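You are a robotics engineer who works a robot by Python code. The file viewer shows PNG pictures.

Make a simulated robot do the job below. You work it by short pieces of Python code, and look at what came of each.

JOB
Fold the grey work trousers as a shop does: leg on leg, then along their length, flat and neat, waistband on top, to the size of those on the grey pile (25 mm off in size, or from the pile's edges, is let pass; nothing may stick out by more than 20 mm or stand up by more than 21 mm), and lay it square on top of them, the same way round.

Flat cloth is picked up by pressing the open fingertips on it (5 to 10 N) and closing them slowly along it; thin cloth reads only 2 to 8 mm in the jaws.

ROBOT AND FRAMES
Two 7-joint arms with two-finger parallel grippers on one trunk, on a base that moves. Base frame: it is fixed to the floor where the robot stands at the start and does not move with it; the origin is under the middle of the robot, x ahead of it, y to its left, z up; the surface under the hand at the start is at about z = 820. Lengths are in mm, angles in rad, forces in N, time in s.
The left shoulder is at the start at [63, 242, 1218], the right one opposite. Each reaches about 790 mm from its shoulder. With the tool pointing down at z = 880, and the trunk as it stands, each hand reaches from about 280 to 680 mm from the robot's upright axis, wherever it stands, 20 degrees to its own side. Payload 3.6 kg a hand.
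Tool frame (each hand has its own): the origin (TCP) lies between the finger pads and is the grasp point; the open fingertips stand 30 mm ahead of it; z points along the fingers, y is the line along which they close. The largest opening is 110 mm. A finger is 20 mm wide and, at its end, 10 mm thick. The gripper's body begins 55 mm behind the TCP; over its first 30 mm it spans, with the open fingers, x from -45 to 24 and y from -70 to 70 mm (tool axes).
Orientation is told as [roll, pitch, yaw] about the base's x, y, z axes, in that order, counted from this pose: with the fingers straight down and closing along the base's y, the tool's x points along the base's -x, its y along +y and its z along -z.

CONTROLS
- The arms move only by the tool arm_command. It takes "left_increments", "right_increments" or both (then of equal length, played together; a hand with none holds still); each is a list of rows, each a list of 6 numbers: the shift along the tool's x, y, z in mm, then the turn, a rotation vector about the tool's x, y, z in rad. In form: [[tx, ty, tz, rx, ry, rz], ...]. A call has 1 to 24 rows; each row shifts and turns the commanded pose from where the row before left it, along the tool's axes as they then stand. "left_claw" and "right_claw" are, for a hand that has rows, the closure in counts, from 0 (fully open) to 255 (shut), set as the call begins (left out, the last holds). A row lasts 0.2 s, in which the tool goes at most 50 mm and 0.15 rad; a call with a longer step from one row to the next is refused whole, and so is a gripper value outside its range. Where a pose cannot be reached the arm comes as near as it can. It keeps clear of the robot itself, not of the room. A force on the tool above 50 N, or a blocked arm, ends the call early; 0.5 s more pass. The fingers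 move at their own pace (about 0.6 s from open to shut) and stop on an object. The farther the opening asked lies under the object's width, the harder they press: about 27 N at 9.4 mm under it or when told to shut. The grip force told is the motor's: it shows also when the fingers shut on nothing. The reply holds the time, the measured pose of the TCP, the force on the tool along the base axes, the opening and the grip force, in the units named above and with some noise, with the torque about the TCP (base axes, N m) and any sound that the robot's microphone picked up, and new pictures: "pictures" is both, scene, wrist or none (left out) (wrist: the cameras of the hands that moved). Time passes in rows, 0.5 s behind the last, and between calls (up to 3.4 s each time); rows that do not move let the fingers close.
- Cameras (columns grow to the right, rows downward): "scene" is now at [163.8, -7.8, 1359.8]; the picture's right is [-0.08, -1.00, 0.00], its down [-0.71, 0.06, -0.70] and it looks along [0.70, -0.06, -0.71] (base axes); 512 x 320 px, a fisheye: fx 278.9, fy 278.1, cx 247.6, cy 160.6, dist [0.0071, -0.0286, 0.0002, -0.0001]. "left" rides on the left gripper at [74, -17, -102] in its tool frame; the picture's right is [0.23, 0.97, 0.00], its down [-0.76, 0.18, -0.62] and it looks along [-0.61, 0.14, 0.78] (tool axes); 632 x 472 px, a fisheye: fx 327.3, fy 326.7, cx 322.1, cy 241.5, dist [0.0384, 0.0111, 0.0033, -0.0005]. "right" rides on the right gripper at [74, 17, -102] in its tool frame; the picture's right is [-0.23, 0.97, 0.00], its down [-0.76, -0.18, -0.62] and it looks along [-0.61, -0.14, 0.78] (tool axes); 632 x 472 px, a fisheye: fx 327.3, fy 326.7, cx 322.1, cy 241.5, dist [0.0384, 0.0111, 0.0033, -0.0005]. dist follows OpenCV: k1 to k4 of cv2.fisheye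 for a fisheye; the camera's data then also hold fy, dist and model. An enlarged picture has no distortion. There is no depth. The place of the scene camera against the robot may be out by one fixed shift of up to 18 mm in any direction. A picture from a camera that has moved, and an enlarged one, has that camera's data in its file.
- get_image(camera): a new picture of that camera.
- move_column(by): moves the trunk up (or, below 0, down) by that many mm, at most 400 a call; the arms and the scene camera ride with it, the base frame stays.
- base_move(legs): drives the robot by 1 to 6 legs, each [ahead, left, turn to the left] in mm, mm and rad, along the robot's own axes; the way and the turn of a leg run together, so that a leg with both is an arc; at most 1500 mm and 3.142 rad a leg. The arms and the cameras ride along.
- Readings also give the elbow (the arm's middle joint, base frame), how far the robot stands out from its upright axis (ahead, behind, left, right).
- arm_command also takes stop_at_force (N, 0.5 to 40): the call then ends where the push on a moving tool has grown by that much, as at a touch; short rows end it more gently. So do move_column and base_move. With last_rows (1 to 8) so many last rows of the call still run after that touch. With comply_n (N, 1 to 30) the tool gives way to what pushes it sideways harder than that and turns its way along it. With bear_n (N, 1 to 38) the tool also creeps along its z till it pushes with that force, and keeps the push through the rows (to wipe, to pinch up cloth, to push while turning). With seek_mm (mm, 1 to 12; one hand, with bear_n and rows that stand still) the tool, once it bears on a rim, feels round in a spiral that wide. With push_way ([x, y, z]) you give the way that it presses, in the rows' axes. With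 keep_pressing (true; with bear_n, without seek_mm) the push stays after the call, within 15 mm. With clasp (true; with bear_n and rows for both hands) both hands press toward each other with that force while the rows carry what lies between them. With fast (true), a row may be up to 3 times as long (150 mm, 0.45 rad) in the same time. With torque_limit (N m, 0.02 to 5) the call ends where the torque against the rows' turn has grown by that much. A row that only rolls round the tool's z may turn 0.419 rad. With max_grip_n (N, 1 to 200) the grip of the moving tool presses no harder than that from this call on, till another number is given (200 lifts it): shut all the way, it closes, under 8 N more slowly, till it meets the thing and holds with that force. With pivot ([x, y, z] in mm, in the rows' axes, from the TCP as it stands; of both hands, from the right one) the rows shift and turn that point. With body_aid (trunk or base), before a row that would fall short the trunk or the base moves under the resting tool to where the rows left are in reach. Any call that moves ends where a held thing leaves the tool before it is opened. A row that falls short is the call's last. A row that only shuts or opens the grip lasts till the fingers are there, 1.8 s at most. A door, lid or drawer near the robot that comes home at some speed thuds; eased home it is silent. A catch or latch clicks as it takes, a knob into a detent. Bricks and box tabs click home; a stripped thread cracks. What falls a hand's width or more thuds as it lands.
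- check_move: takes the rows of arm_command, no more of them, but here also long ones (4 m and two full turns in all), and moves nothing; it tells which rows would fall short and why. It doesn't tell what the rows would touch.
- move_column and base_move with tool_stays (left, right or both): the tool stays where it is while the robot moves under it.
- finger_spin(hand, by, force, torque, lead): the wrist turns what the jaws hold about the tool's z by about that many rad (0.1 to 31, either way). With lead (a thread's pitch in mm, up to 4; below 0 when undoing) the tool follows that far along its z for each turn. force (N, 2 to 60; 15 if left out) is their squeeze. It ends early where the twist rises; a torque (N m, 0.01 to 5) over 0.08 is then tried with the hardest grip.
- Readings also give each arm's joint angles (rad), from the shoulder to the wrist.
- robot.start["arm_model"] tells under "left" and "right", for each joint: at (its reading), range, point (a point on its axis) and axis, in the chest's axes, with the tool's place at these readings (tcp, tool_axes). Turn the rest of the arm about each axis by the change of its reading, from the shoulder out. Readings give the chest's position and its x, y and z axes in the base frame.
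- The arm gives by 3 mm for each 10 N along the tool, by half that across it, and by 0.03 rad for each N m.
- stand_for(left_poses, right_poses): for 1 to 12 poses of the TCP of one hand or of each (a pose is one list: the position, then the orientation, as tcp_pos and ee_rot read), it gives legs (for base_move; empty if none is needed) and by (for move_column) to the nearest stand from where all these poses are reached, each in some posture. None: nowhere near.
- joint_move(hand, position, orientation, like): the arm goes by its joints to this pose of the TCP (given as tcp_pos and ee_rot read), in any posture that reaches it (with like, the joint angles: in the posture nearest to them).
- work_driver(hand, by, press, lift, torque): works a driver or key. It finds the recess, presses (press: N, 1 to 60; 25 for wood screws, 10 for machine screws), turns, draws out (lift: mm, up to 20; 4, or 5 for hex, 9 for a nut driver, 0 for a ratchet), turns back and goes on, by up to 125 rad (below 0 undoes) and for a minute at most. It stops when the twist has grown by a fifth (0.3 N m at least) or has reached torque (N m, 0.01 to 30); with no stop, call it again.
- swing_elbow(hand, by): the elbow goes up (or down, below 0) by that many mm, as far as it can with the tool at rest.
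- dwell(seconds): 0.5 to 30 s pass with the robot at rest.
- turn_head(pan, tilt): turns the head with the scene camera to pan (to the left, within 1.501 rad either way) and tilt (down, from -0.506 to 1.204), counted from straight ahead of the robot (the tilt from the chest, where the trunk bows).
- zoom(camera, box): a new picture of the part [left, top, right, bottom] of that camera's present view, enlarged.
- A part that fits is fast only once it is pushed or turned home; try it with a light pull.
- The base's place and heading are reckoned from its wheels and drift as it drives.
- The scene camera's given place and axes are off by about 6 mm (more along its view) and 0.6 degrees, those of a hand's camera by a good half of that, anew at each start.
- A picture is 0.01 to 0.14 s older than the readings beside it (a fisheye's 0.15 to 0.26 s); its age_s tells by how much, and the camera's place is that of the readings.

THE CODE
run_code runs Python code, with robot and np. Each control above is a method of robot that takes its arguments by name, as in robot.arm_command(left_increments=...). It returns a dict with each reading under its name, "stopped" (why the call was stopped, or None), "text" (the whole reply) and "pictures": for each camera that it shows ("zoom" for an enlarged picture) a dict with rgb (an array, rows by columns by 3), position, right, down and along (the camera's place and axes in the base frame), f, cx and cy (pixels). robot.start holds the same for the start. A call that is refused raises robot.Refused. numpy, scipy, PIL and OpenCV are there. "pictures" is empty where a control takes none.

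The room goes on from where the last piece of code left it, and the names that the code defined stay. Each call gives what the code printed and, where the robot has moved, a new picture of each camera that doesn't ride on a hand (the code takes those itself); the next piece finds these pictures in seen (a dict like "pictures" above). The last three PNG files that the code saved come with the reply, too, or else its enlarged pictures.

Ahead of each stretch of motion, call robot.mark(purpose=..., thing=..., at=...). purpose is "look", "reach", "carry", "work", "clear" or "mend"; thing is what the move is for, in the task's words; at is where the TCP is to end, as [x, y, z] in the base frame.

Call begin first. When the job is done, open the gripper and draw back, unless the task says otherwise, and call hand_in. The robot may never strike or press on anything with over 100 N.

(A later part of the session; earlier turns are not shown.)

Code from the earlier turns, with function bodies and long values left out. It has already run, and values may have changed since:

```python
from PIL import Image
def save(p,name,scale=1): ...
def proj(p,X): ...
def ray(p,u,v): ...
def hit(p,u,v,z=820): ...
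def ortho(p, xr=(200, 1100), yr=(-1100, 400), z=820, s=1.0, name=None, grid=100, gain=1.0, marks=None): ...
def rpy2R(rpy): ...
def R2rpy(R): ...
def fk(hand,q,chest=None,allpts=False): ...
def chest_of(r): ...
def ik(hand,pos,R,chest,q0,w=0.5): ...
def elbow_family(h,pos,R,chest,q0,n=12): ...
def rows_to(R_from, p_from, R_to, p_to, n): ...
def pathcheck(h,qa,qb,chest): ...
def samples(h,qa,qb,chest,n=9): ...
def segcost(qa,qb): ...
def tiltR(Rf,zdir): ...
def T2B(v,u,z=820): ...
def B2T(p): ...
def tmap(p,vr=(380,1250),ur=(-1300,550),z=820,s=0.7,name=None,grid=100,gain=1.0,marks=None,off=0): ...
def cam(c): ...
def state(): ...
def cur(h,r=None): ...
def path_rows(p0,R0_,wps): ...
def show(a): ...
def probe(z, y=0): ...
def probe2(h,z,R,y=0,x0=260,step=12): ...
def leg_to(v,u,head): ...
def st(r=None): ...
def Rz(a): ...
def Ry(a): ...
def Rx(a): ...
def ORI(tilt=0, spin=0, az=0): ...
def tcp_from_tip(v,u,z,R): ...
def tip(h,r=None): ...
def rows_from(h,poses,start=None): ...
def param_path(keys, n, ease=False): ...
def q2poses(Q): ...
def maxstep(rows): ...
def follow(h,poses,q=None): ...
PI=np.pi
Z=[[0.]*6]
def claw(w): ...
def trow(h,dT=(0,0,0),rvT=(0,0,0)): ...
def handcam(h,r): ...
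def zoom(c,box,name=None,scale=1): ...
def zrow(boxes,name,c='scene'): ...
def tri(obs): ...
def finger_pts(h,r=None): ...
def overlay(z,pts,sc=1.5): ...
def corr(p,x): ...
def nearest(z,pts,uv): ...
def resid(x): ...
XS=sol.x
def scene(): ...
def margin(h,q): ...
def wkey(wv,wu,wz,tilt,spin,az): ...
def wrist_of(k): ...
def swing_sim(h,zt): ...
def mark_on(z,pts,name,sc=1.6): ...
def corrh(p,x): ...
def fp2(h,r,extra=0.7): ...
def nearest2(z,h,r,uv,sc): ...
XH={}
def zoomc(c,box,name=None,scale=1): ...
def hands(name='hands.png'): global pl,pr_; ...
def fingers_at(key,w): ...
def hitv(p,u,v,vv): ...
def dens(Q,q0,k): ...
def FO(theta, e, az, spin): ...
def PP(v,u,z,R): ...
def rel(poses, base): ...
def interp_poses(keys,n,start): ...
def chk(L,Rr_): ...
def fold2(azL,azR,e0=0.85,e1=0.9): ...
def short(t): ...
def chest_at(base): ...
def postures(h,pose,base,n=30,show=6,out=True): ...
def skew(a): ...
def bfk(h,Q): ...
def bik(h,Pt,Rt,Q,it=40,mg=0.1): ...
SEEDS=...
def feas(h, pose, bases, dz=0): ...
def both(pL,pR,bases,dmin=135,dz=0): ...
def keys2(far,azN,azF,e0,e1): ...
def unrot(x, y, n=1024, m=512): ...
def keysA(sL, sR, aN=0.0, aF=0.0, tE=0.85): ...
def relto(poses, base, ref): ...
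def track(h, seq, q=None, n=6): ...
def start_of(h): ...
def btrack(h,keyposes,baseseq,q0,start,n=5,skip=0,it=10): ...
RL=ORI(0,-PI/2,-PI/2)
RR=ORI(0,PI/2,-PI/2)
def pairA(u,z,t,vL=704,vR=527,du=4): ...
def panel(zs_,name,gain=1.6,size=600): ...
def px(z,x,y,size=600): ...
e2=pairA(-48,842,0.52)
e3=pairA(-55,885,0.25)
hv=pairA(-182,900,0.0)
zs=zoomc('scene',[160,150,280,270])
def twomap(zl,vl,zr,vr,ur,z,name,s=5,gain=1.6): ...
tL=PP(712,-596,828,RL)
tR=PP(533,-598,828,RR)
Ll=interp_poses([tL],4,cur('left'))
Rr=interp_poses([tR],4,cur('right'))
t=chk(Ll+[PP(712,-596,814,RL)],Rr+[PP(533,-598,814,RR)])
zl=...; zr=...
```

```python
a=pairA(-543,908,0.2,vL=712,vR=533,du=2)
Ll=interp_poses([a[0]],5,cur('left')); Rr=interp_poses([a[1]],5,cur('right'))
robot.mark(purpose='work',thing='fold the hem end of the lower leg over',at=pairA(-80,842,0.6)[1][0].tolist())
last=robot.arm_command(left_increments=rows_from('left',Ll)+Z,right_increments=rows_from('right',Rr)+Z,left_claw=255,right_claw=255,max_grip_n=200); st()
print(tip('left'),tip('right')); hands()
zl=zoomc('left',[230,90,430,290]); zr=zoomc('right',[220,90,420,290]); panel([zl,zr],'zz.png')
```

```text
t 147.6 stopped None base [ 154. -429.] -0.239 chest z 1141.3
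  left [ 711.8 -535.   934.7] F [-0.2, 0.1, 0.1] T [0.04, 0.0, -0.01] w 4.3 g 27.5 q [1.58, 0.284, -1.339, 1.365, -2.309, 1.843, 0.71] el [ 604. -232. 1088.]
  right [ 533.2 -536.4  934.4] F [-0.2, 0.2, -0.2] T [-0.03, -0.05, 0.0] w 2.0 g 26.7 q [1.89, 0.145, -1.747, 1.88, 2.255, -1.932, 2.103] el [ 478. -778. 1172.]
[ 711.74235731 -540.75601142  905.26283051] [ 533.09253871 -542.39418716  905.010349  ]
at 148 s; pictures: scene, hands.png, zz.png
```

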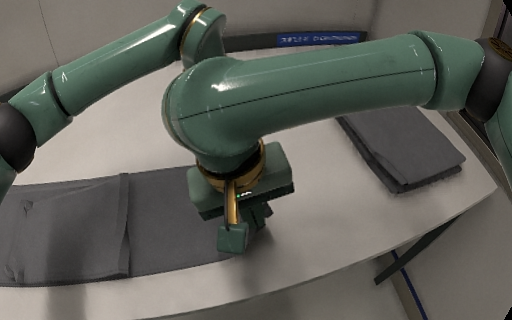

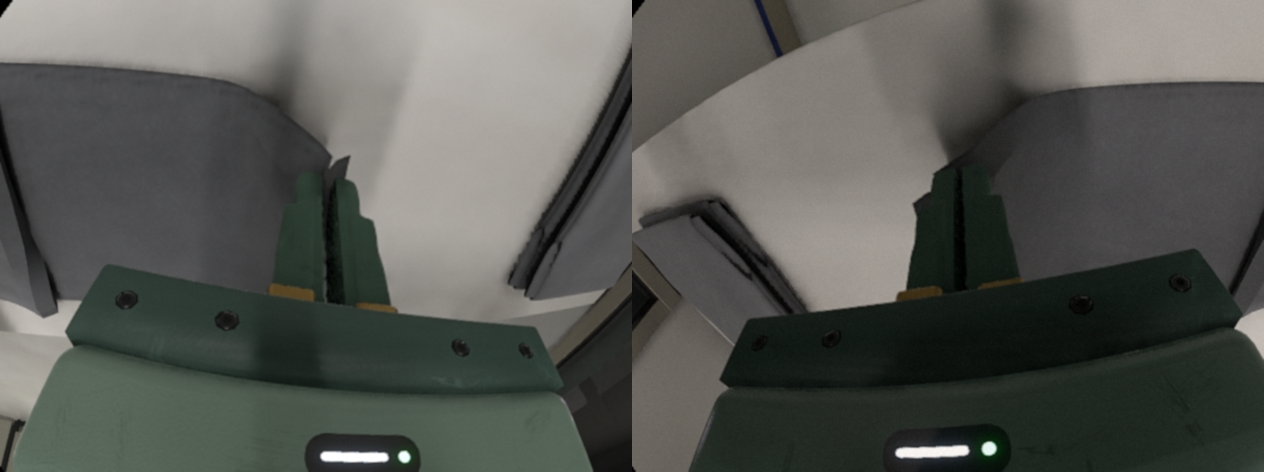

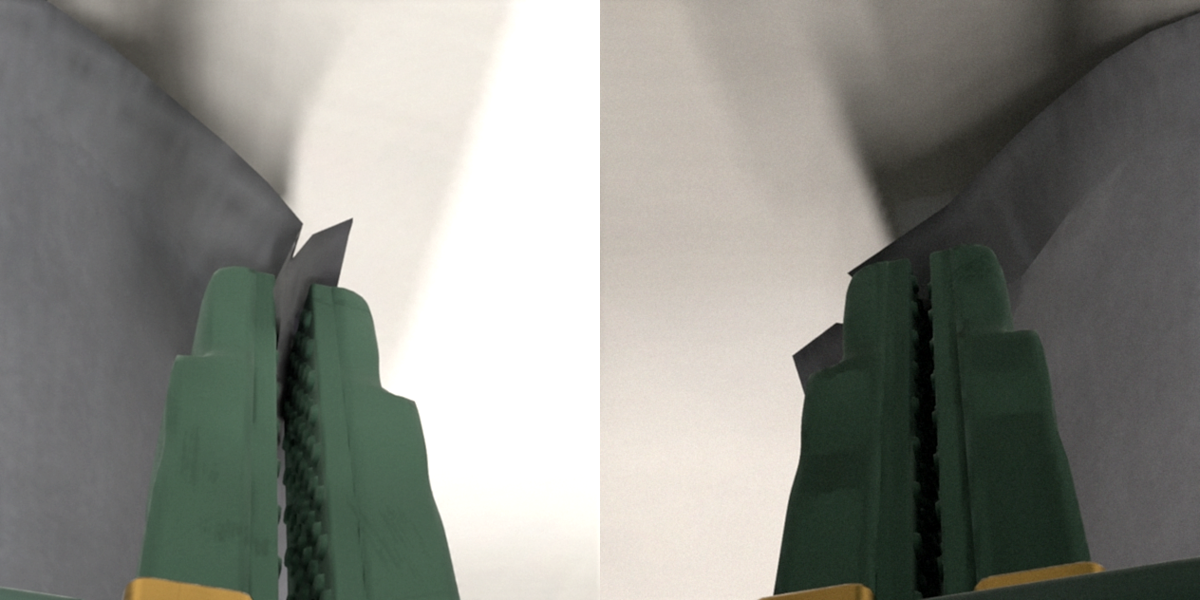

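```python
last=robot.base_move(legs=[leg_to(154,-429+410,-0.245)]); st()
print(tip('left'),tip('right')); hands(); p=scene(); tmap(p,(400,900),(-750,450),s=1.0,name='m.png',gain=1.3,z=826)
zs=zoomc('scene',[325,180,405,260]); zr=zoomc('right',[90,100,210,220]); zl=zoomc('left',[470,90,590,210]); panel([zs,zr,zl],'zz.png')
```

```text
t 150.6 stopped None base [150. -22.] -0.239 chest z 1141.1
  left [ 713.  -130.1  934.8] F [-0.1, -0.2, 0.1] T [0.05, 0.02, -0.02] w 4.3 g 27.2 q [1.58, 0.283, -1.339, 1.363, -2.309, 1.843, 0.709] el [ 604.  174. 1088.]
  right [ 534.1 -131.5  934.4] F [-0.1, -0.1, -0.5] T [-0.02, -0.05, 0.0] w 2.0 g 26.6 q [1.89, 0.147, -1.747, 1.881, 2.255, -1.932, 2.103] el [ 479. -372. 1172.]
[ 712.98026107 -135.86601699  905.36283051] [ 533.9770303  -137.51397847  905.01011388]
at 151 s; pictures: scene, hands.png, m.png, zz.png
```

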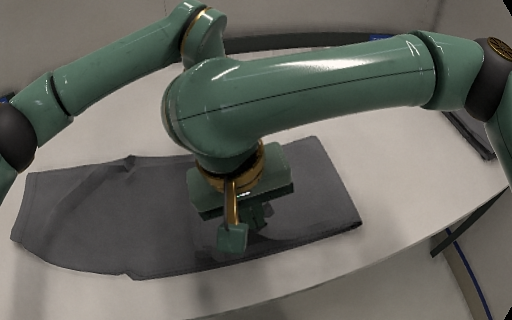

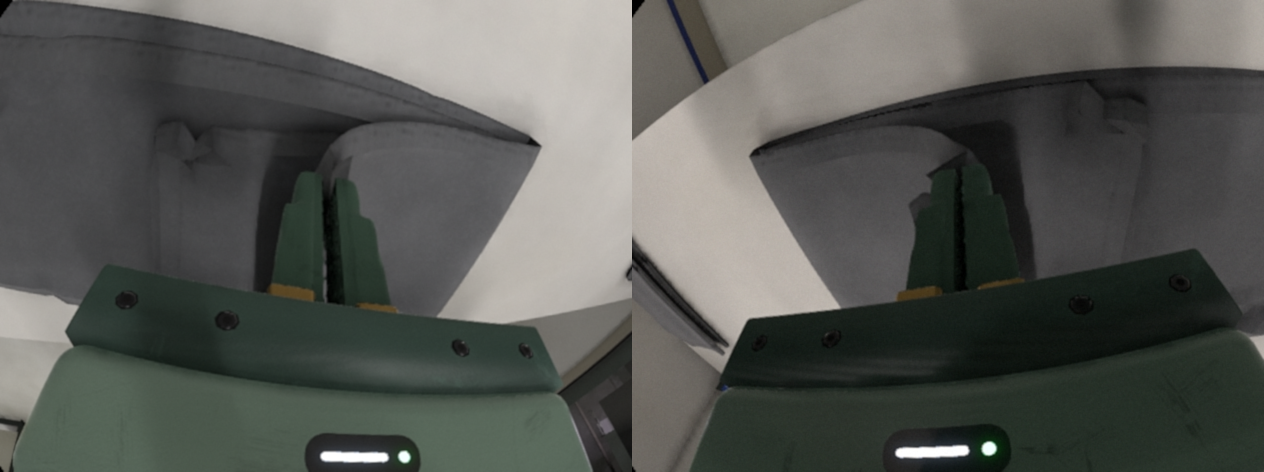

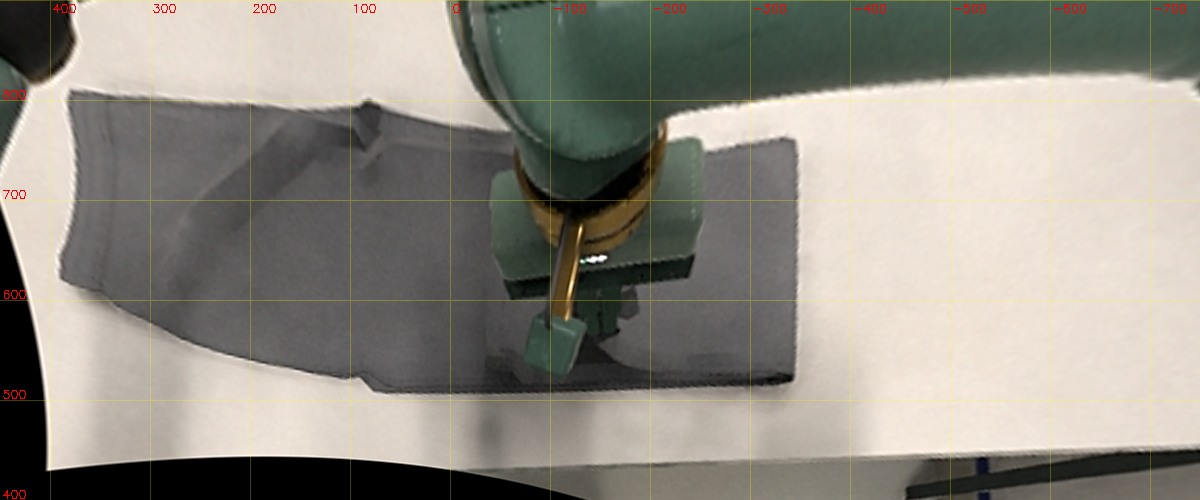

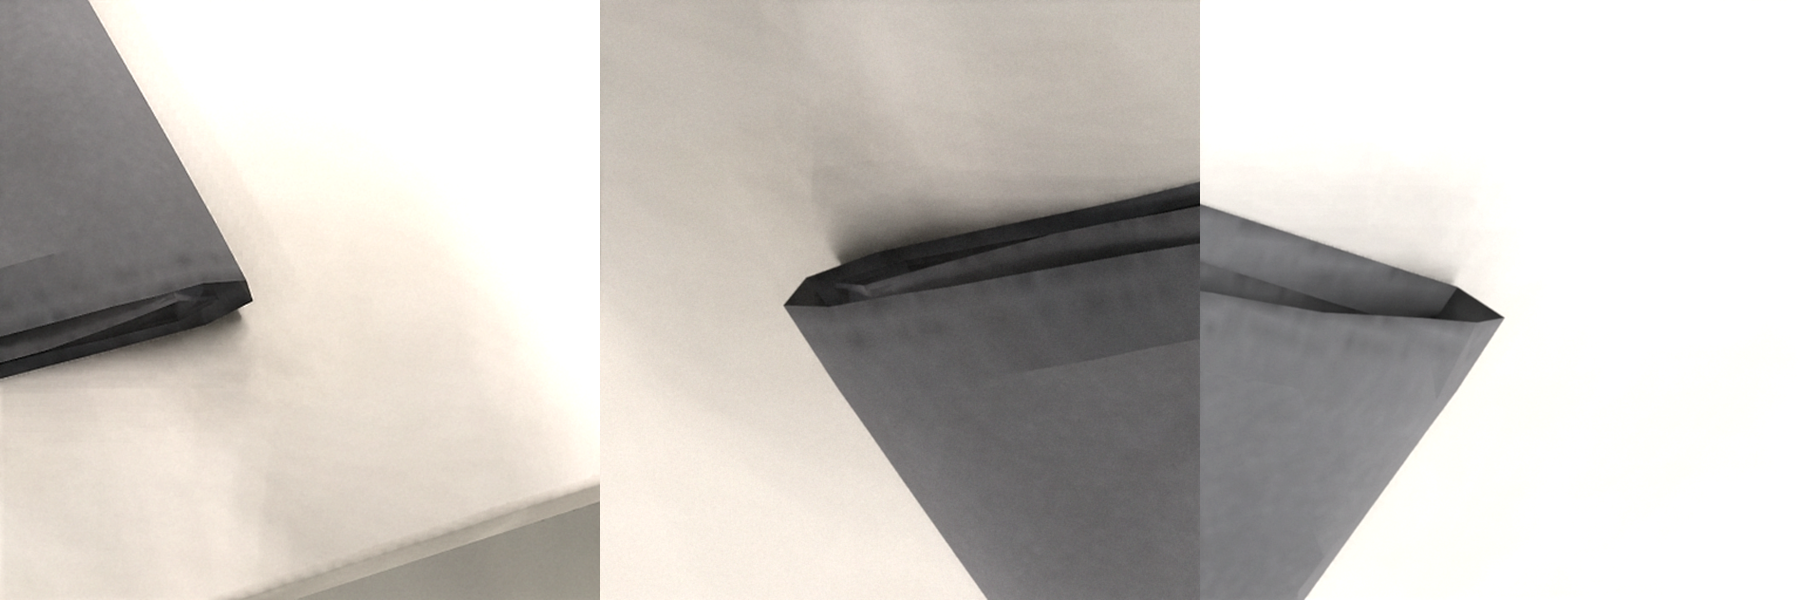

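```python
print('B near',tri([px(zs,252,301),px(zr,784-600,305)]),tri([px(zs,245,282),px(zr,800-600,306)]))
print('B far',[B2T(hit(*px(zl,1503-1200,318),z)).round() for z in (826,832,838)])
m=pairA(-108,878,0.38,vL=712,vR=532,du=1); e=pairA(-88,842,0.55,vL=711,vR=530,du=0); e2=pairA(-56,846,0.45); e3=pairA(-60,890,0.2)
Ll=interp_poses([m[0],e[0]],5,cur('left')); Rr=interp_poses([m[1],e[1]],5,cur('right'))
t=chk(Ll+[e2[0],e3[0]],Rr+[e2[1],e3[1]]); print(short(t)[:300])
if 'every row' in t:
    robot.mark(purpose='work',thing='fold the hem end of the lower leg over',at=e[1][0].tolist())
    last=robot.arm_command(left_increments=rows_from('left',Ll)+Z*2,right_increments=rows_from('right',Rr)+Z*2); st()
    print(tip('left'),tip('right')); hands()
    zs=zoomc('scene',[325,180,405,260]); zr=zoomc('right',[90,100,210,220]); zl=zoomc('left',[470,90,590,210]); panel([zs,zr,zl],'zz.png')
```

```text
B near (array([ 514.1, -338.3,  835.3]), array([0.9, 0.9])) (array([ 518.6, -340.4,  831.9]), array([1.9, 1.9]))
B far [array([ 747., -350.,  826.]), array([ 748., -342.,  832.]), array([ 750., -335.,  838.])]
every row is in reach
t 152.3 stopped None base [150. -22.] -0.239 chest z 1141.1
  left [711.4 -72.  867.8] F [-0.2, -0.1, 0.1] T [0.06, 0.05, -0.03] w 4.3 g 26.9 q [1.201, 0.579, -1.1, 1.613, -2.208, 1.443, 0.691] el [ 564.  275. 1002.]
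  right [530.4 -72.1 867.4] F [0.2, 0.2, -0.3] T [-0.12, -0.04, 0.03] w 2.0 g 27.4 q [1.862, -0.316, -2.009, 1.504, 2.368, -2.039, 2.218] el [ 489. -232. 1154.]
[711.39538899 -87.69706156 842.22431549] [530.4474744  -87.74855705 841.79300549]
at 152 s; pictures: scene, hands.png, zz.png
```

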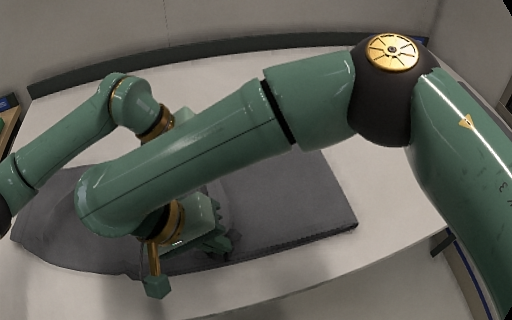

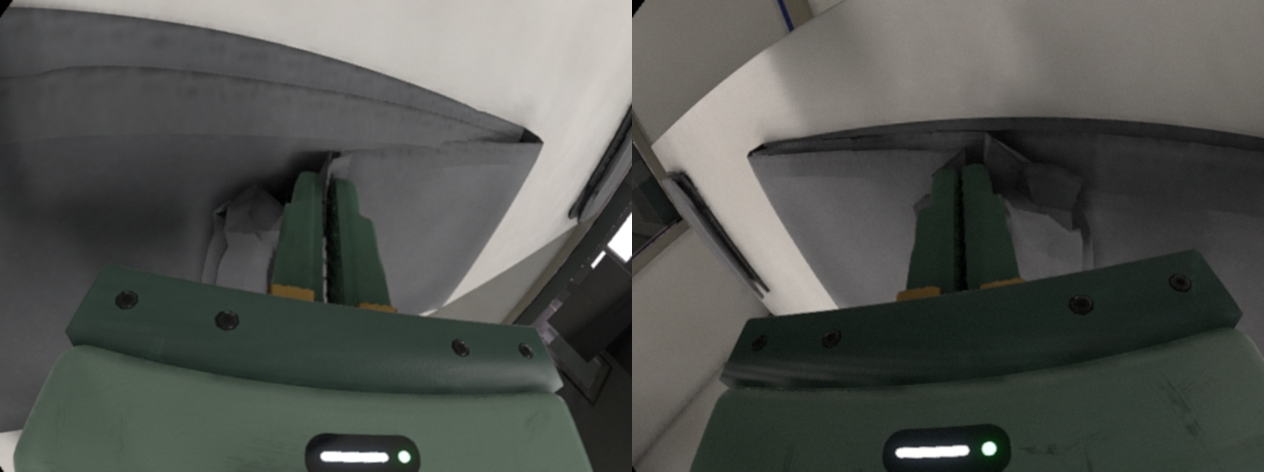

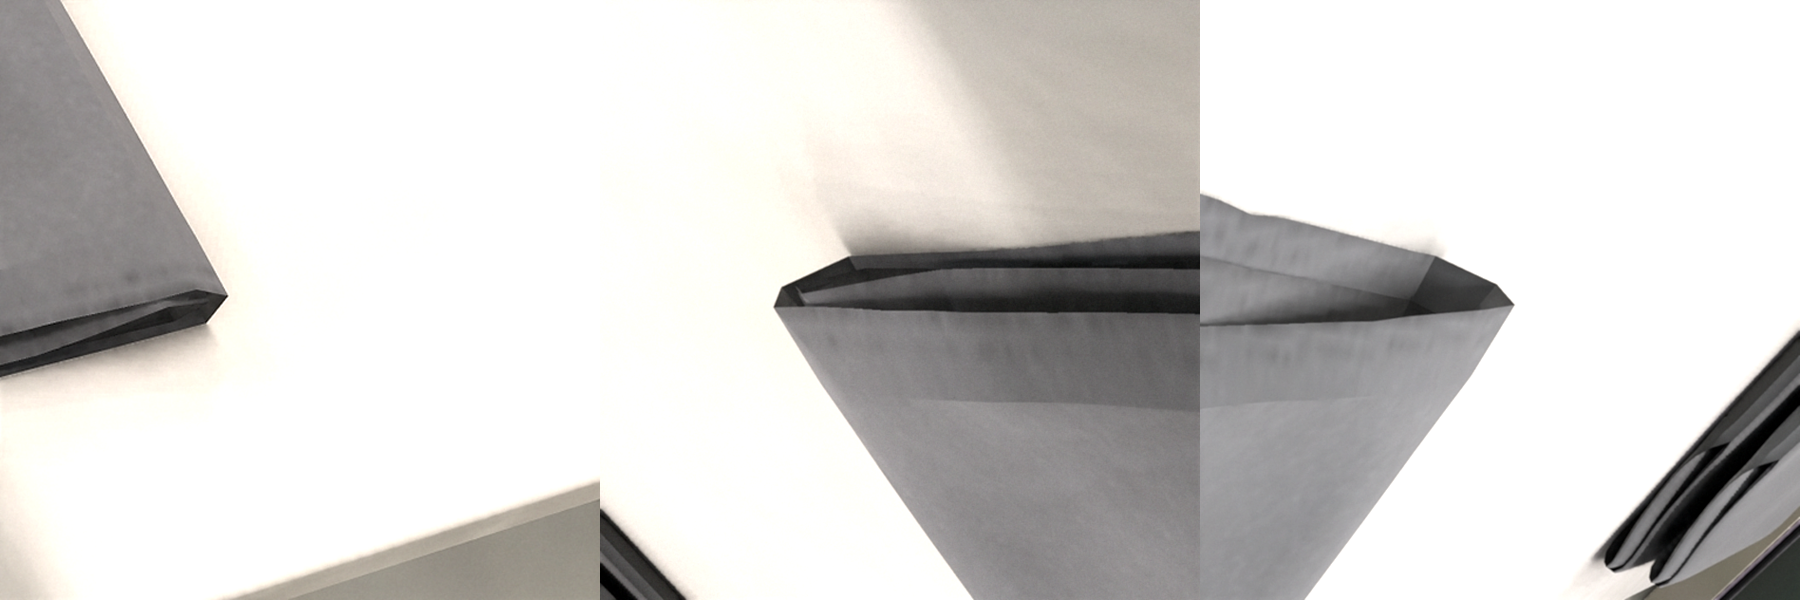

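```python
SEEDS0=SEEDS.copy(); print(SEEDS0.round(1))
def flipw(Q):
    Q=Q.copy(); Q[:,4]=np.where(Q[:,4]>0,Q[:,4]-PI,Q[:,4]+PI); Q[:,5]*=-1; Q[:,6]=np.where(Q[:,6]>0,Q[:,6]-PI,Q[:,6]+PI); return Q
SEEDS2=np.vstack([SEEDS0,flipw(SEEDS0)])
def feas2(h,pose,bases,sign,dz=0):
    Pt=[];Rt=[];CH=[chest_at(b) for b in bases]
    for cp,cR in CH: Pt.append(cR.T@(pose[0]-cp-[0,0,dz])); Rt.append(cR.T@pose[1])
    SD=SEEDS0 if sign<0 else flipw(SEEDS0) if sign>0 else SEEDS2
    ns=len(SD); Pt=np.repeat(Pt,ns,0); Rt=np.repeat(Rt,ns,0)
    Q,err,p,R,P_=bik(h,Pt,Rt,np.tile(SD,(len(bases),1)),it=30,mg=0.06)
    el,wr=P_[:,3],P_[:,5]
    pts=np.stack([el+(wr-el)*f for f in np.linspace(0,1,5)]+[wr+(p-wr)*f for f in (0.35,0.7)],1)
    hitb=((pts[...,0]<200)&(np.abs(pts[...,1])<200)).any(1)
    cps=np.repeat([c[0] for c in CH],ns,0); cRs=np.repeat([c[1] for c in CH],ns,0)
    W=B2T(np.einsum('nij,nkj->nki',cRs,pts)+cps[:,None]+[0,0,dz])
    bad=hitb|(err>2)|(Q[:,5]*sign<0)|((W[:,:5,2]<900)&(W[:,:5,0]>360)).any(1)|(W[...,1]<-1140).any(1)
    sc=np.where(bad,-1e9,-np.abs(W[:,0,2]-1120)).reshape(-1,ns); j=sc.argmax(1); idx=np.arange(len(bases))*ns+j
    return sc.max(1)>-1e8,W[idx],Q[idx]
def both2(pL,pR,bases,dmin=125,dz=0,sg=(0,0)):
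    a,WL,_=feas2('left',pL,bases,sg[0],dz); b,WR,_=feas2('right',pR,bases,sg[1],dz)
    d=np.linalg.norm(WL[:,:,None]-WR[:,None],axis=3).min((1,2))
    return a&b&(d>dmin)
def keys3(far,oN,oF,e0,e1,sN=PI/2,sF=-PI/2):
    N_=[];F_=[]
    for u,z,th,e in [(355,826,0,e0),(290,900,0.8,e0*0.5),(250,930,PI/2,0),(-250,930,PI/2,0),(-320,900,2.3,-e1*0.5),(-368,848,PI,-e1)]:
        N_.append(PP(625,u,z,FO(th,e,-PI/2+oN,sN))); F_.append(PP(775,u,z,FO(th,e,-PI/2+oF,sF)))
    return (F_,N_) if far=='left' else (N_,F_)
def showmap(ok,bases):
    B=np.array(bases)
    for hd in sorted(set(B[:,2])):
        s=''
        for v in sorted(set(B[:,0])):
            us=B[(B[:,2]==hd)&(B[:,0]==v)&ok][:,1]
            if len(us): s+=' v%d:[%d..%d]'%(v,us.min(),us.max())
        if s: print('   h',hd,s)
import time
Bp=[(v,u,h) for v in (100,160,220,280) for u in range(50,600,50) for h in (-0.6,-0.3,0,0.3,0.6) if np.hypot(v-470,u-450)>350]
Be=[(v,u,h) for v in (100,160,220,280) for u in range(-750,-250,50) for h in (-0.6,-0.3,0,0.3,0.6)]
t0=time.time()
for far in ['left','right']:
    L_,R_=keys3(far,0.4,0.0,0.95,1.0)
    print(far,'pick'); showmap(both2(L_[0],R_[0],Bp),Bp)
    print(far,'end'); showmap(both2(L_[-1],R_[-1],Be),Be)
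print(time.time()-t0)
```

```text
[[ 1.3  1.  -1.1  1.4  1.8 -1.8  0. ]
 [ 1.8  0.3 -1.8  1.6  2.2 -1.8  1. ]
 [ 1.2  0.  -1.5  1.6  1.2 -2.  -1. ]
 [ 1.8  1.6 -1.8  2.1  1.5 -1.2 -1. ]
 [ 1.6  0.2 -1.6  1.6  1.8 -2.   2.2]
 [ 1.6  0.2 -1.6  1.6  1.8 -2.  -2.2]]
left pick
   h -0.3  v100:[450..550]
left end
   h -0.6  v100:[-300..-300] v160:[-400..-300] v220:[-400..-300] v280:[-450..-300]
   h -0.3  v100:[-500..-450] v160:[-500..-350] v220:[-550..-300] v280:[-550..-300]
   h 0.0  v160:[-600..-500] v220:[-650..-400] v280:[-650..-350]
   h 0.3  v280:[-700..-500]
right pick
   h 0.3  v100:[450..500]
   h 0.6  v100:[300..300] v160:[250..250] v220:[200..200] v280:[150..150]
right end
   h -0.3  v220:[-400..-400] v280:[-450..-300]
   h 0.0  v160:[-500..-300] v220:[-550..-300] v280:[-600..-350]
   h 0.3  v100:[-550..-450] v160:[-650..-450] v220:[-700..-400] v280:[-750..-400]
   h 0.6  v100:[-700..-650] v160:[-750..-550] v220:[-750..-550] v280:[-750..-500]
2.5441246032714844
at 152 s; pictures: none, as the robot has not moved
```

```python
p=scene(); print(B2T(p['position']),B2T(p['along']))
for z in (0,200,300): print(z,[B2T(hit(p,x,319,z)).round() for x in (60,256,450)])
print({k:v for k,v in robot.start.items() if k not in('pictures','arm_model','text')})
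s0=robot.start['pictures']; print(list(s0)); Image.fromarray(np.hstack([s0['left']['rgb'],s0['right']['rgb']])).save('s0h.png'); save(s0['scene'],'s0.png',2)
```

```text
[ 349.81767944  -73.98040424 1265.28897272] [ 0.63603187 -0.16811402 -0.75311512]
0 [array([620., 796.,  -0.]), array([ 520., -171.,    0.]), array([  117., -1114.,     0.])]
200 [array([577., 659., 200.]), array([ 493., -156.,  200.]), array([ 153., -950.,  200.])]
300 [array([556., 590., 300.]), array([ 480., -148.,  300.]), array([ 172., -868.,  300.])]
{'stopped': None, 'time_s': 0.0, 'left_tcp_pos': [350.1, -4.6, 1148.7], 'left_ee_rot': [0.002, 0.001, 0.007], 'left_force': [0.0, 0.0, 0.0], 'left_torque': [0.0, 0.0, 0.0], 'left_width': 109.9, 'left_gripper_force': 0.1, 'left_joint angles': [2.217, 0.223, -1.696, 1.897, 2.58, -1.7, 2.126], 'left_elbow': [333.0, 283.0, 1371.1], 'right_tcp_pos': [406.0, -398.7, 1072.1], 'right_ee_rot': [0.007, 0.002, -0.002], 'right_force': [0.0, 0.0, 0.0], 'right_torque': [0.0, 0.0, 0.0], 'right_width': 109.9, 'right_gripper_force': 0.0, 'right_joint angles': [1.401, -0.412, 1.093, 1.972, 0.557, 2.679, 0.541], 'right_elbow': [351.1, -141.1, 1146.0], 'trunk travel left (down, up)': [-333.0, 430.0], 'robot x, y, heading': [-2.4, 1.7, -0.001], 'stands out': [460.0, 270.0, 340.0, 470.0], 'chest position': [43.6, -0.0, 1219.8], 'chest axes': [[0.9928, 0.0, -0.1198], [0.0, 1.0, 0.0001], [0.1198, -0.0001, 0.9928]], 'head pan, tilt': [-0.079, 0.789]}
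['scene', 'right', 'left']
at 152 s; pictures: s0h.png, s0.png
```

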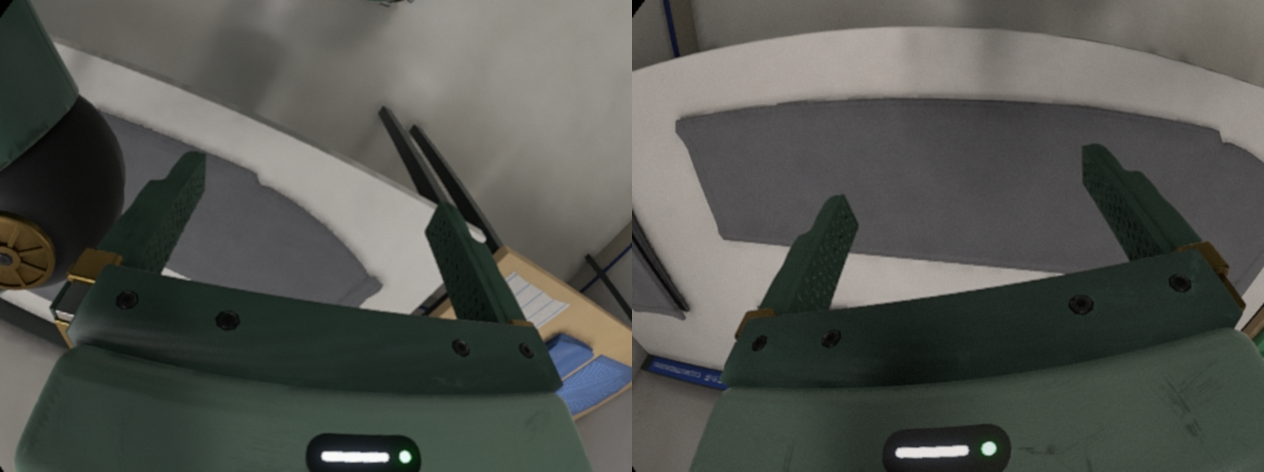

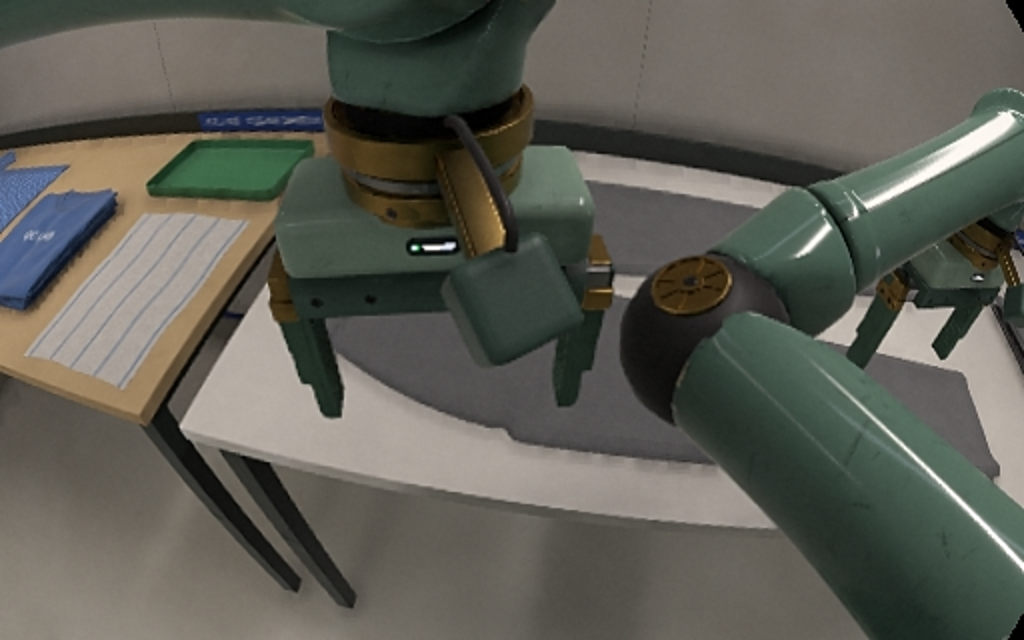

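```python
q=corrh(s0['left'],XH['left'])
Image.fromarray(q['rgb'][0:60,300:480]).resize((1080,360),Image.BICUBIC).save('c.png')
for xy in [(365,3),(390,5),(413,1)]:
    print(xy,[hit(q,*xy,z).round() for z in (0,100,200)])
print('legs',B2T(hit(q,383,107,0)).round(),B2T(hit(q,414,126,0)).round())
s_=corr(s0['scene'],XS); print(B2T(hit(s_,174,302,0)).round(),B2T(hit(s_,147,295,0)).round(),'table2 corner',B2T(hit(s_,73,208,840)).round(),B2T(hit(s_,91,213,820)).round())
```

```text
(365, 3) [array([188., 107.,   0.]), array([195.,  97., 100.]), array([202.,  86., 200.])]
(390, 5) [array([169., 193.,   0.]), array([178., 175., 100.]), array([186., 158., 200.])]
(413, 1) [array([129., 266.,   0.]), array([141., 243., 100.]), array([153., 220., 200.])]
legs [450. 416.   0.] [449. 567.   0.]
[456. 440.   0.] [451. 587.   0.] table2 corner [417. 521. 840.] [429. 477. 820.]
at 152 s; pictures: c.png
```

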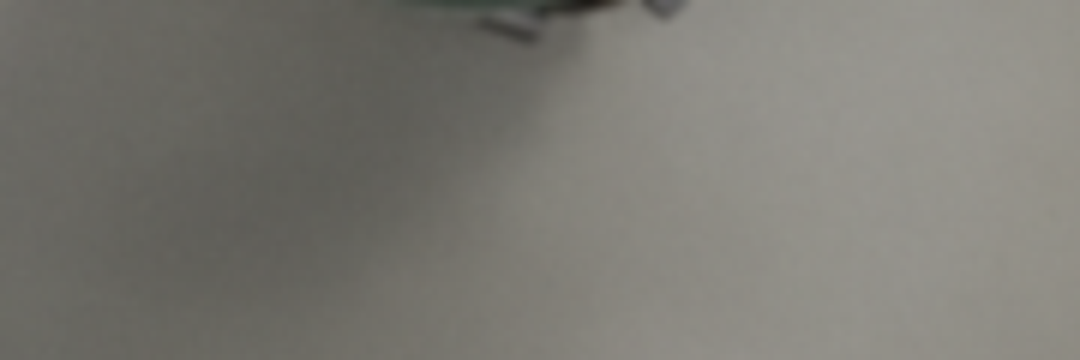

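```python
Bp=[(v,u,h) for v in (90,130,170) for u in range(200,620,30) for h in (-0.45,-0.3,-0.15,0,0.15) if np.hypot(v-460,u-435)>320 and np.hypot(v-460,u-580)>320]
Be=[(v,u,h) for v in (130,170,220,270) for u in range(-660,-200,30) for h in (-0.45,-0.3,-0.15,0,0.15)]
for oN,oF,e0,e1 in [(0.4,0,0.95,1.0),(0.7,0.35,0.9,0.95),(0.9,0.6,0.85,0.9)]:
    L_,R_=keys3('left',oN,oF,e0,e1)
    print((oN,oF,e0,e1),'pick'); showmap(both2(L_[0],R_[0],Bp,sg=(1,-1)),Bp)
    print('end'); showmap(both2(L_[-1],R_[-1],Be,sg=(1,-1)),Be)
```

```text
(0.4, 0, 0.95, 1.0) pick
   h -0.45  v90:[560..590] v130:[500..590]
   h -0.3  v90:[470..530] v130:[440..590]
   h -0.15  v130:[380..500]
end
   h -0.45  v130:[-450..-300] v170:[-450..-270] v220:[-480..-210] v270:[-510..-210]
   h -0.3  v130:[-510..-360] v170:[-510..-330] v220:[-540..-270] v270:[-540..-240]
   h -0.15  v130:[-570..-480] v170:[-570..-390] v220:[-600..-330] v270:[-600..-300]
   h 0.0  v170:[-630..-480] v220:[-630..-390] v270:[-630..-360]
   h 0.15  v220:[-660..-450] v270:[-660..-420]
(0.7, 0.35, 0.9, 0.95) pick
   h -0.45  v90:[500..590] v130:[470..590]
   h -0.3  v90:[440..590] v130:[410..590]
   h -0.15  v90:[380..530] v130:[350..590]
   h 0.0  v90:[320..380] v130:[290..500] v170:[290..290]
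   h 0.15  v130:[290..410] v170:[230..290]
end
   h -0.45  v130:[-450..-270] v170:[-480..-240] v220:[-480..-210] v270:[-420..-210]
   h -0.3  v130:[-510..-330] v170:[-510..-270] v220:[-540..-240] v270:[-480..-210]
   h -0.15  v130:[-570..-390] v170:[-570..-330] v220:[-570..-300] v270:[-540..-300]
   h 0.0  v130:[-570..-510] v170:[-630..-390] v220:[-630..-360] v270:[-630..-390]
   h 0.15  v170:[-600..-510] v220:[-660..-420] v270:[-660..-420]
(0.9, 0.6, 0.85, 0.9) pick
   h -0.45  v90:[470..590] v130:[440..590]
   h -0.3  v90:[410..590] v130:[380..590]
   h -0.15  v90:[350..560] v130:[350..590]
   h 0.0  v90:[290..500] v130:[290..560] v170:[290..290]
   h 0.15  v130:[230..470] v170:[230..290]
end
   h -0.45  v130:[-450..-240] v170:[-450..-210] v220:[-480..-210] v270:[-360..-210]
   h -0.3  v130:[-510..-270] v170:[-510..-240] v220:[-510..-210] v270:[-390..-210]
   h -0.15  v130:[-570..-330] v170:[-570..-300] v220:[-570..-270] v270:[-390..-330]
   h 0.0  v130:[-600..-420] v170:[-600..-360] v220:[-600..-330]
   h 0.15  v170:[-660..-450] v220:[-660..-420] v270:[-660..-510]
at 152 s; pictures: none, as the robot has not moved
```

```python
P3=(135,385,-0.15); P4=(170,-390,-0.15)
L_,R_=keys3('left',0.7,0.35,0.9,0.95)
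hovL=PP(755,405,880,L_[0][1]); hovR=PP(600,410,880,R_[0][1])
hl,hr=rel([hovL],P3)[0],rel([hovR],P3)[0]
print(B2T(hl[0]+30*hl[1][:,2]).round(),B2T(hr[0]+30*hr[1][:,2]).round())
e2=pairA(-56,847,0.45,vL=711,vR=531,du=0); 
Ll=[e2[0],hl]+rel(L_[:3],P3)+rel(L_[3:],P4); Rr=[e2[1],hr]+rel(R_[:3],P3)+rel(R_[3:],P4)
print(short(chk(Ll,Rr)))
for P4 in [(170,-390,-0.15),(170,-430,-0.15),(200,-400,-0.15),(135,-420,-0.15)]:
    Ll=[e2[0],hl]+rel(L_[:3],P3)+rel(L_[3:],P4); Rr=[e2[1],hr]+rel(R_[:3],P3)+rel(R_[3:],P4)
    print(P4,short(chk(Ll,Rr))[:400])
```

```text
[770. -58. 880.] [616. -39. 880.]
every row is in reach
(170, -390, -0.15) every row is in reach
(170, -430, -0.15) right hand would fall short: row 6, 7 (row 6: joint 2 at its end (1 is at the shoulder); short by 40.0 mm and 0.0 rad
(200, -400, -0.15) right hand would fall short: row 6 (row 6: joint 2 at its end (1 is at the shoulder); short by 14.0 mm and 0.0 rad
(135, -420, -0.15) right hand would fall short: row 6, 7 (row 6: joint 2 at its end (1 is at the shoulder); short by 29.0 mm and 0.0 rad
at 152 s; pictures: scene
```

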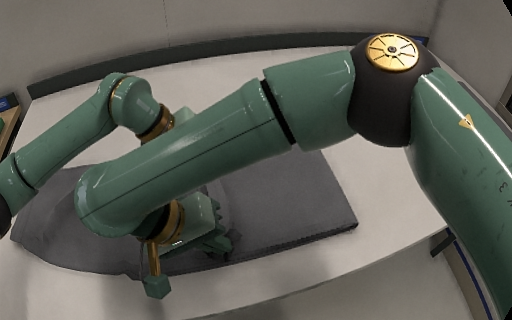

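```python
Ll=[cur('left')]*2+interp_poses([e2[0]],2,cur('left'))+interp_poses([PP(720,-50,875,e2[0][1]),hl],7,e2[0]); Rr=[cur('right')]*2+interp_poses([e2[1]],2,cur('right'))+interp_poses([PP(545,-52,875,e2[1][1]),hr],7,e2[1])
t=chk(Ll,Rr); print(short(t)[:300],maxstep(rows_from('left',Ll)),maxstep(rows_from('right',Rr)))
if 'every row' in t:
    robot.mark(purpose='clear',thing='hem of the lower leg',at=hr[0].tolist())
    last=robot.arm_command(left_increments=rows_from('left',Ll),right_increments=rows_from('right',Rr),left_claw=claw(16),right_claw=claw(16)); st()
    print(tip('left'),tip('right')); hands()
```

```text
every row is in reach (np.float64(20.5), np.float64(0.062)) (np.float64(32.1), np.float64(0.106))
t 159.8 stopped None base [150. -22.] -0.239 chest z 1140.5
  left [765.2 -39.  903.5] F [-0.1, 0.0, 0.0] T [-0.02, 0.0, -0.01] w 16.5 g 0.0 q [1.178, 0.653, -0.965, 1.599, -2.203, 1.358, 0.845] el [ 558.  299. 1005.]
  right [604.6 -23.1 902.6] F [-0.4, 1.0, -0.6] T [-0.16, -0.06, -0.02] w 15.8 g 0.0 q [1.744, -0.412, -1.84, 1.314, 2.059, -2.33, 1.724] el [ 484. -201. 1124.]
[769.94647127 -56.9804809  879.92961433] [615.0640487  -38.44817423 879.08652575]
at 160 s; pictures: scene, hands.png
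```

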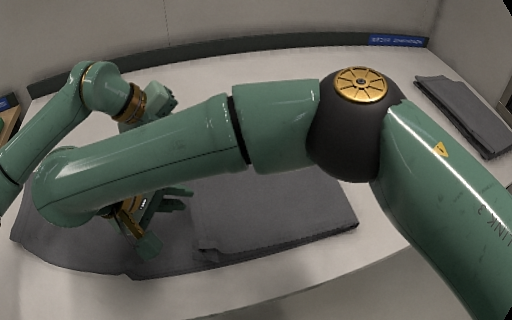

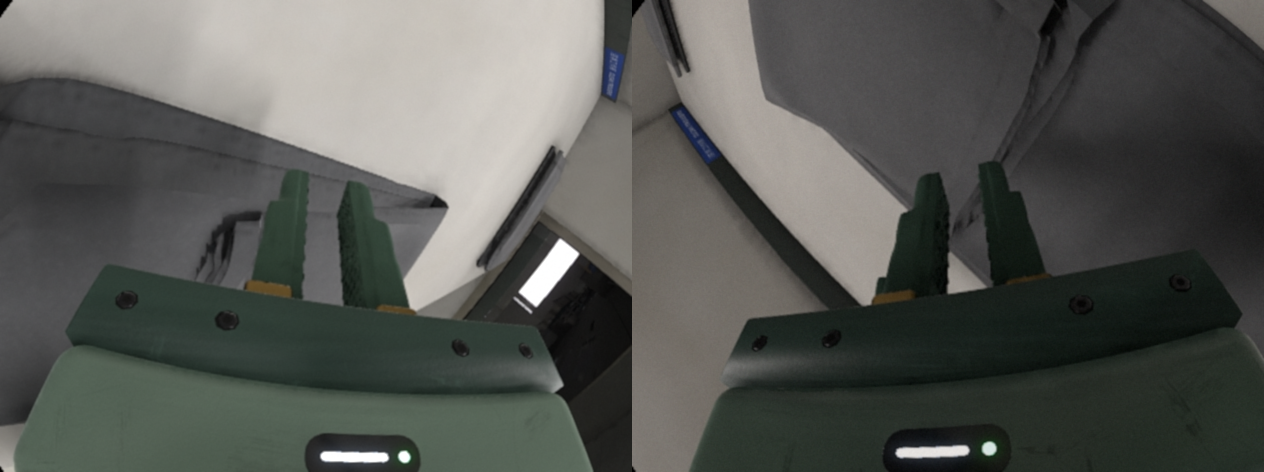

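```python
zs=zoomc('scene',[170,190,260,280]); zr=zoomc('right',[330,0,500,170]); zl=zoomc('left',[160,170,290,300]); panel([zs,zr,zl],'zz.png')
p=scene(); tmap(p,(450,850),(-420,100),s=2.0,name='m.png',gain=1.5,z=835,grid=50);
```

```text
at 160 s; pictures: zz.png, m.png
```

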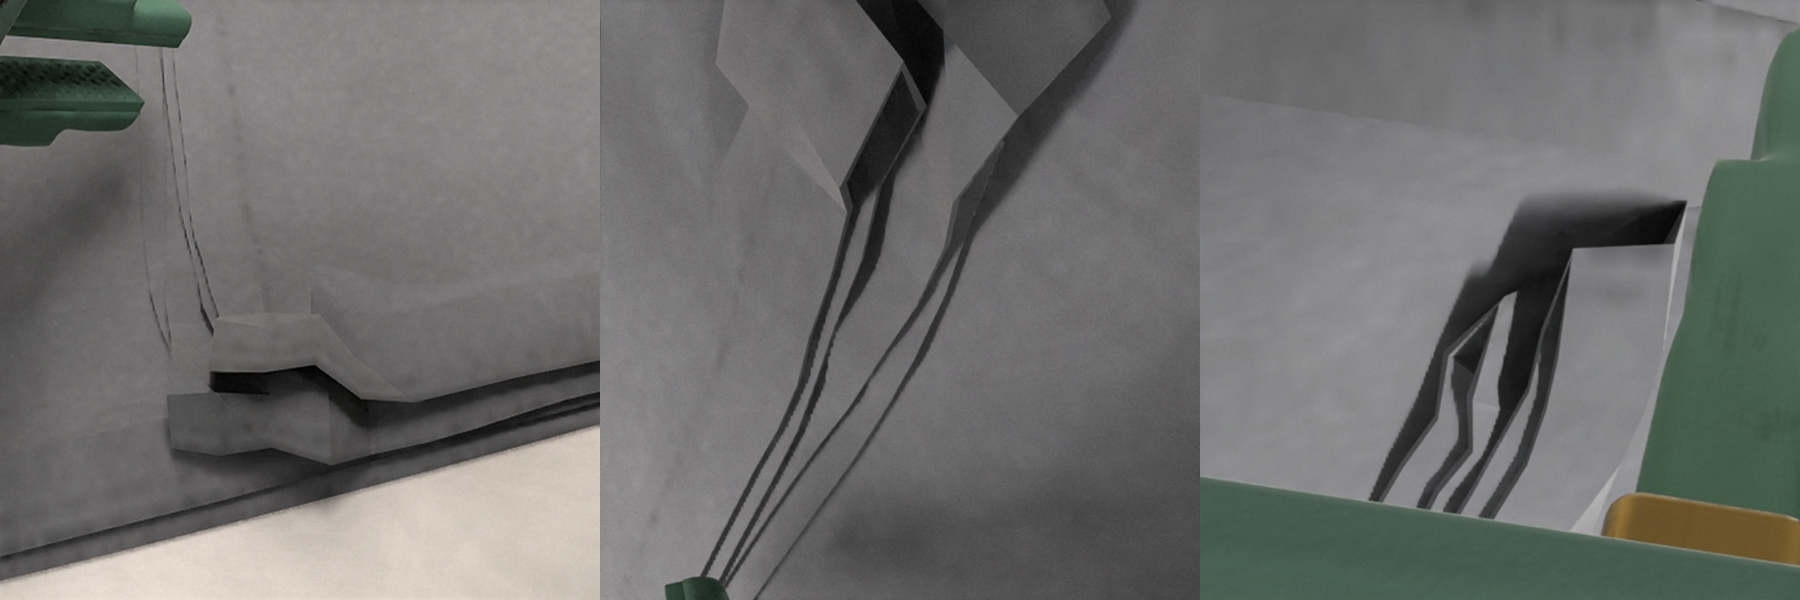

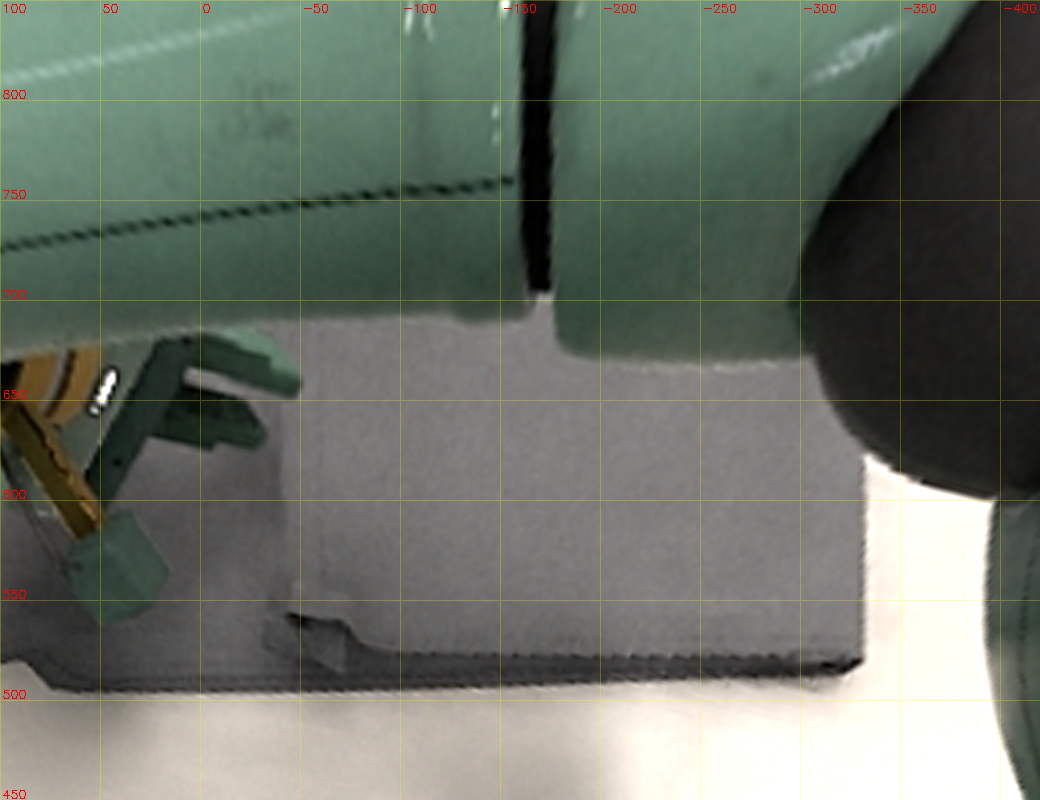

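```python
P3=(128,405,-0.15)
robot.mark(purpose='reach',thing='waistband corners',at=T2B(590,440,903).tolist())
last=robot.base_move(legs=[leg_to(*P3)]); st(); print(tip('left'),tip('right')); hands()
```

```text
t 163.4 stopped None base [131. 407.] -0.159 chest z 1140.5
  left [742.7 444.  903.2] F [0.1, 0.2, 0.3] T [0.0, 0.01, -0.01] w 16.5 g 0.0 q [1.178, 0.651, -0.965, 1.6, -2.204, 1.358, 0.846] el [ 508.  762. 1005.]
  right [582.1 446.4 903.1] F [-0.3, 1.0, -0.4] T [-0.15, -0.06, -0.03] w 15.8 g 0.0 q [1.745, -0.412, -1.838, 1.314, 2.058, -2.328, 1.724] el [ 477.  258. 1124.]
[748.9999005  426.49249069 879.62961433] [593.9041263  431.90720841 879.60494294]
at 163 s; pictures: scene, hands.png
```

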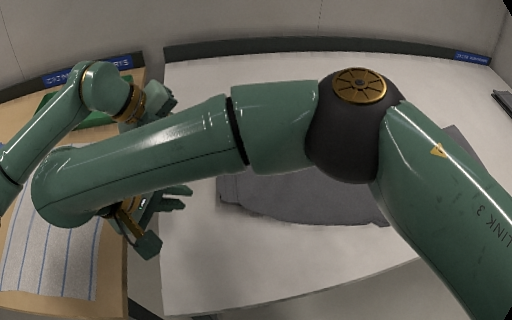

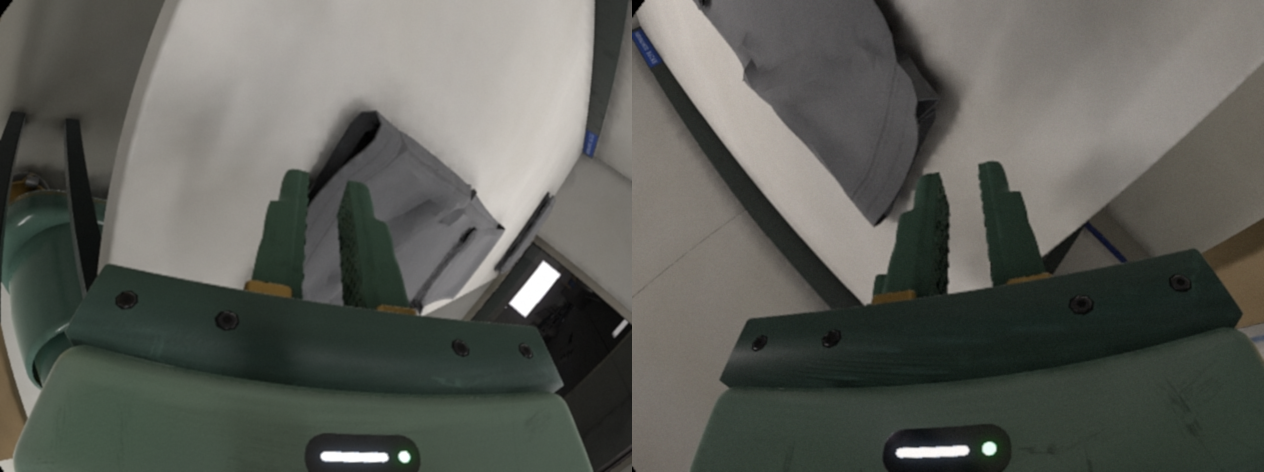

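```python
zl=zoomc('left',[295,90,425,220]); zr=zoomc('right',[200,40,340,180]); zr2=zoomc('right',[190,130,300,240]); zs=zoomc('scene',[200,165,270,235])
panel([zl,zr],'zz.png',gain=1.9,size=800); panel([zr2,zs],'zy.png',gain=1.9,size=800)
print(B2T(zl['position']),B2T(zr['position']))
```

```text
[787.06997184 540.38959732 970.31239647] [480.31544784 456.54149619 974.31563394]
at 163 s; pictures: zz.png, zy.png
```

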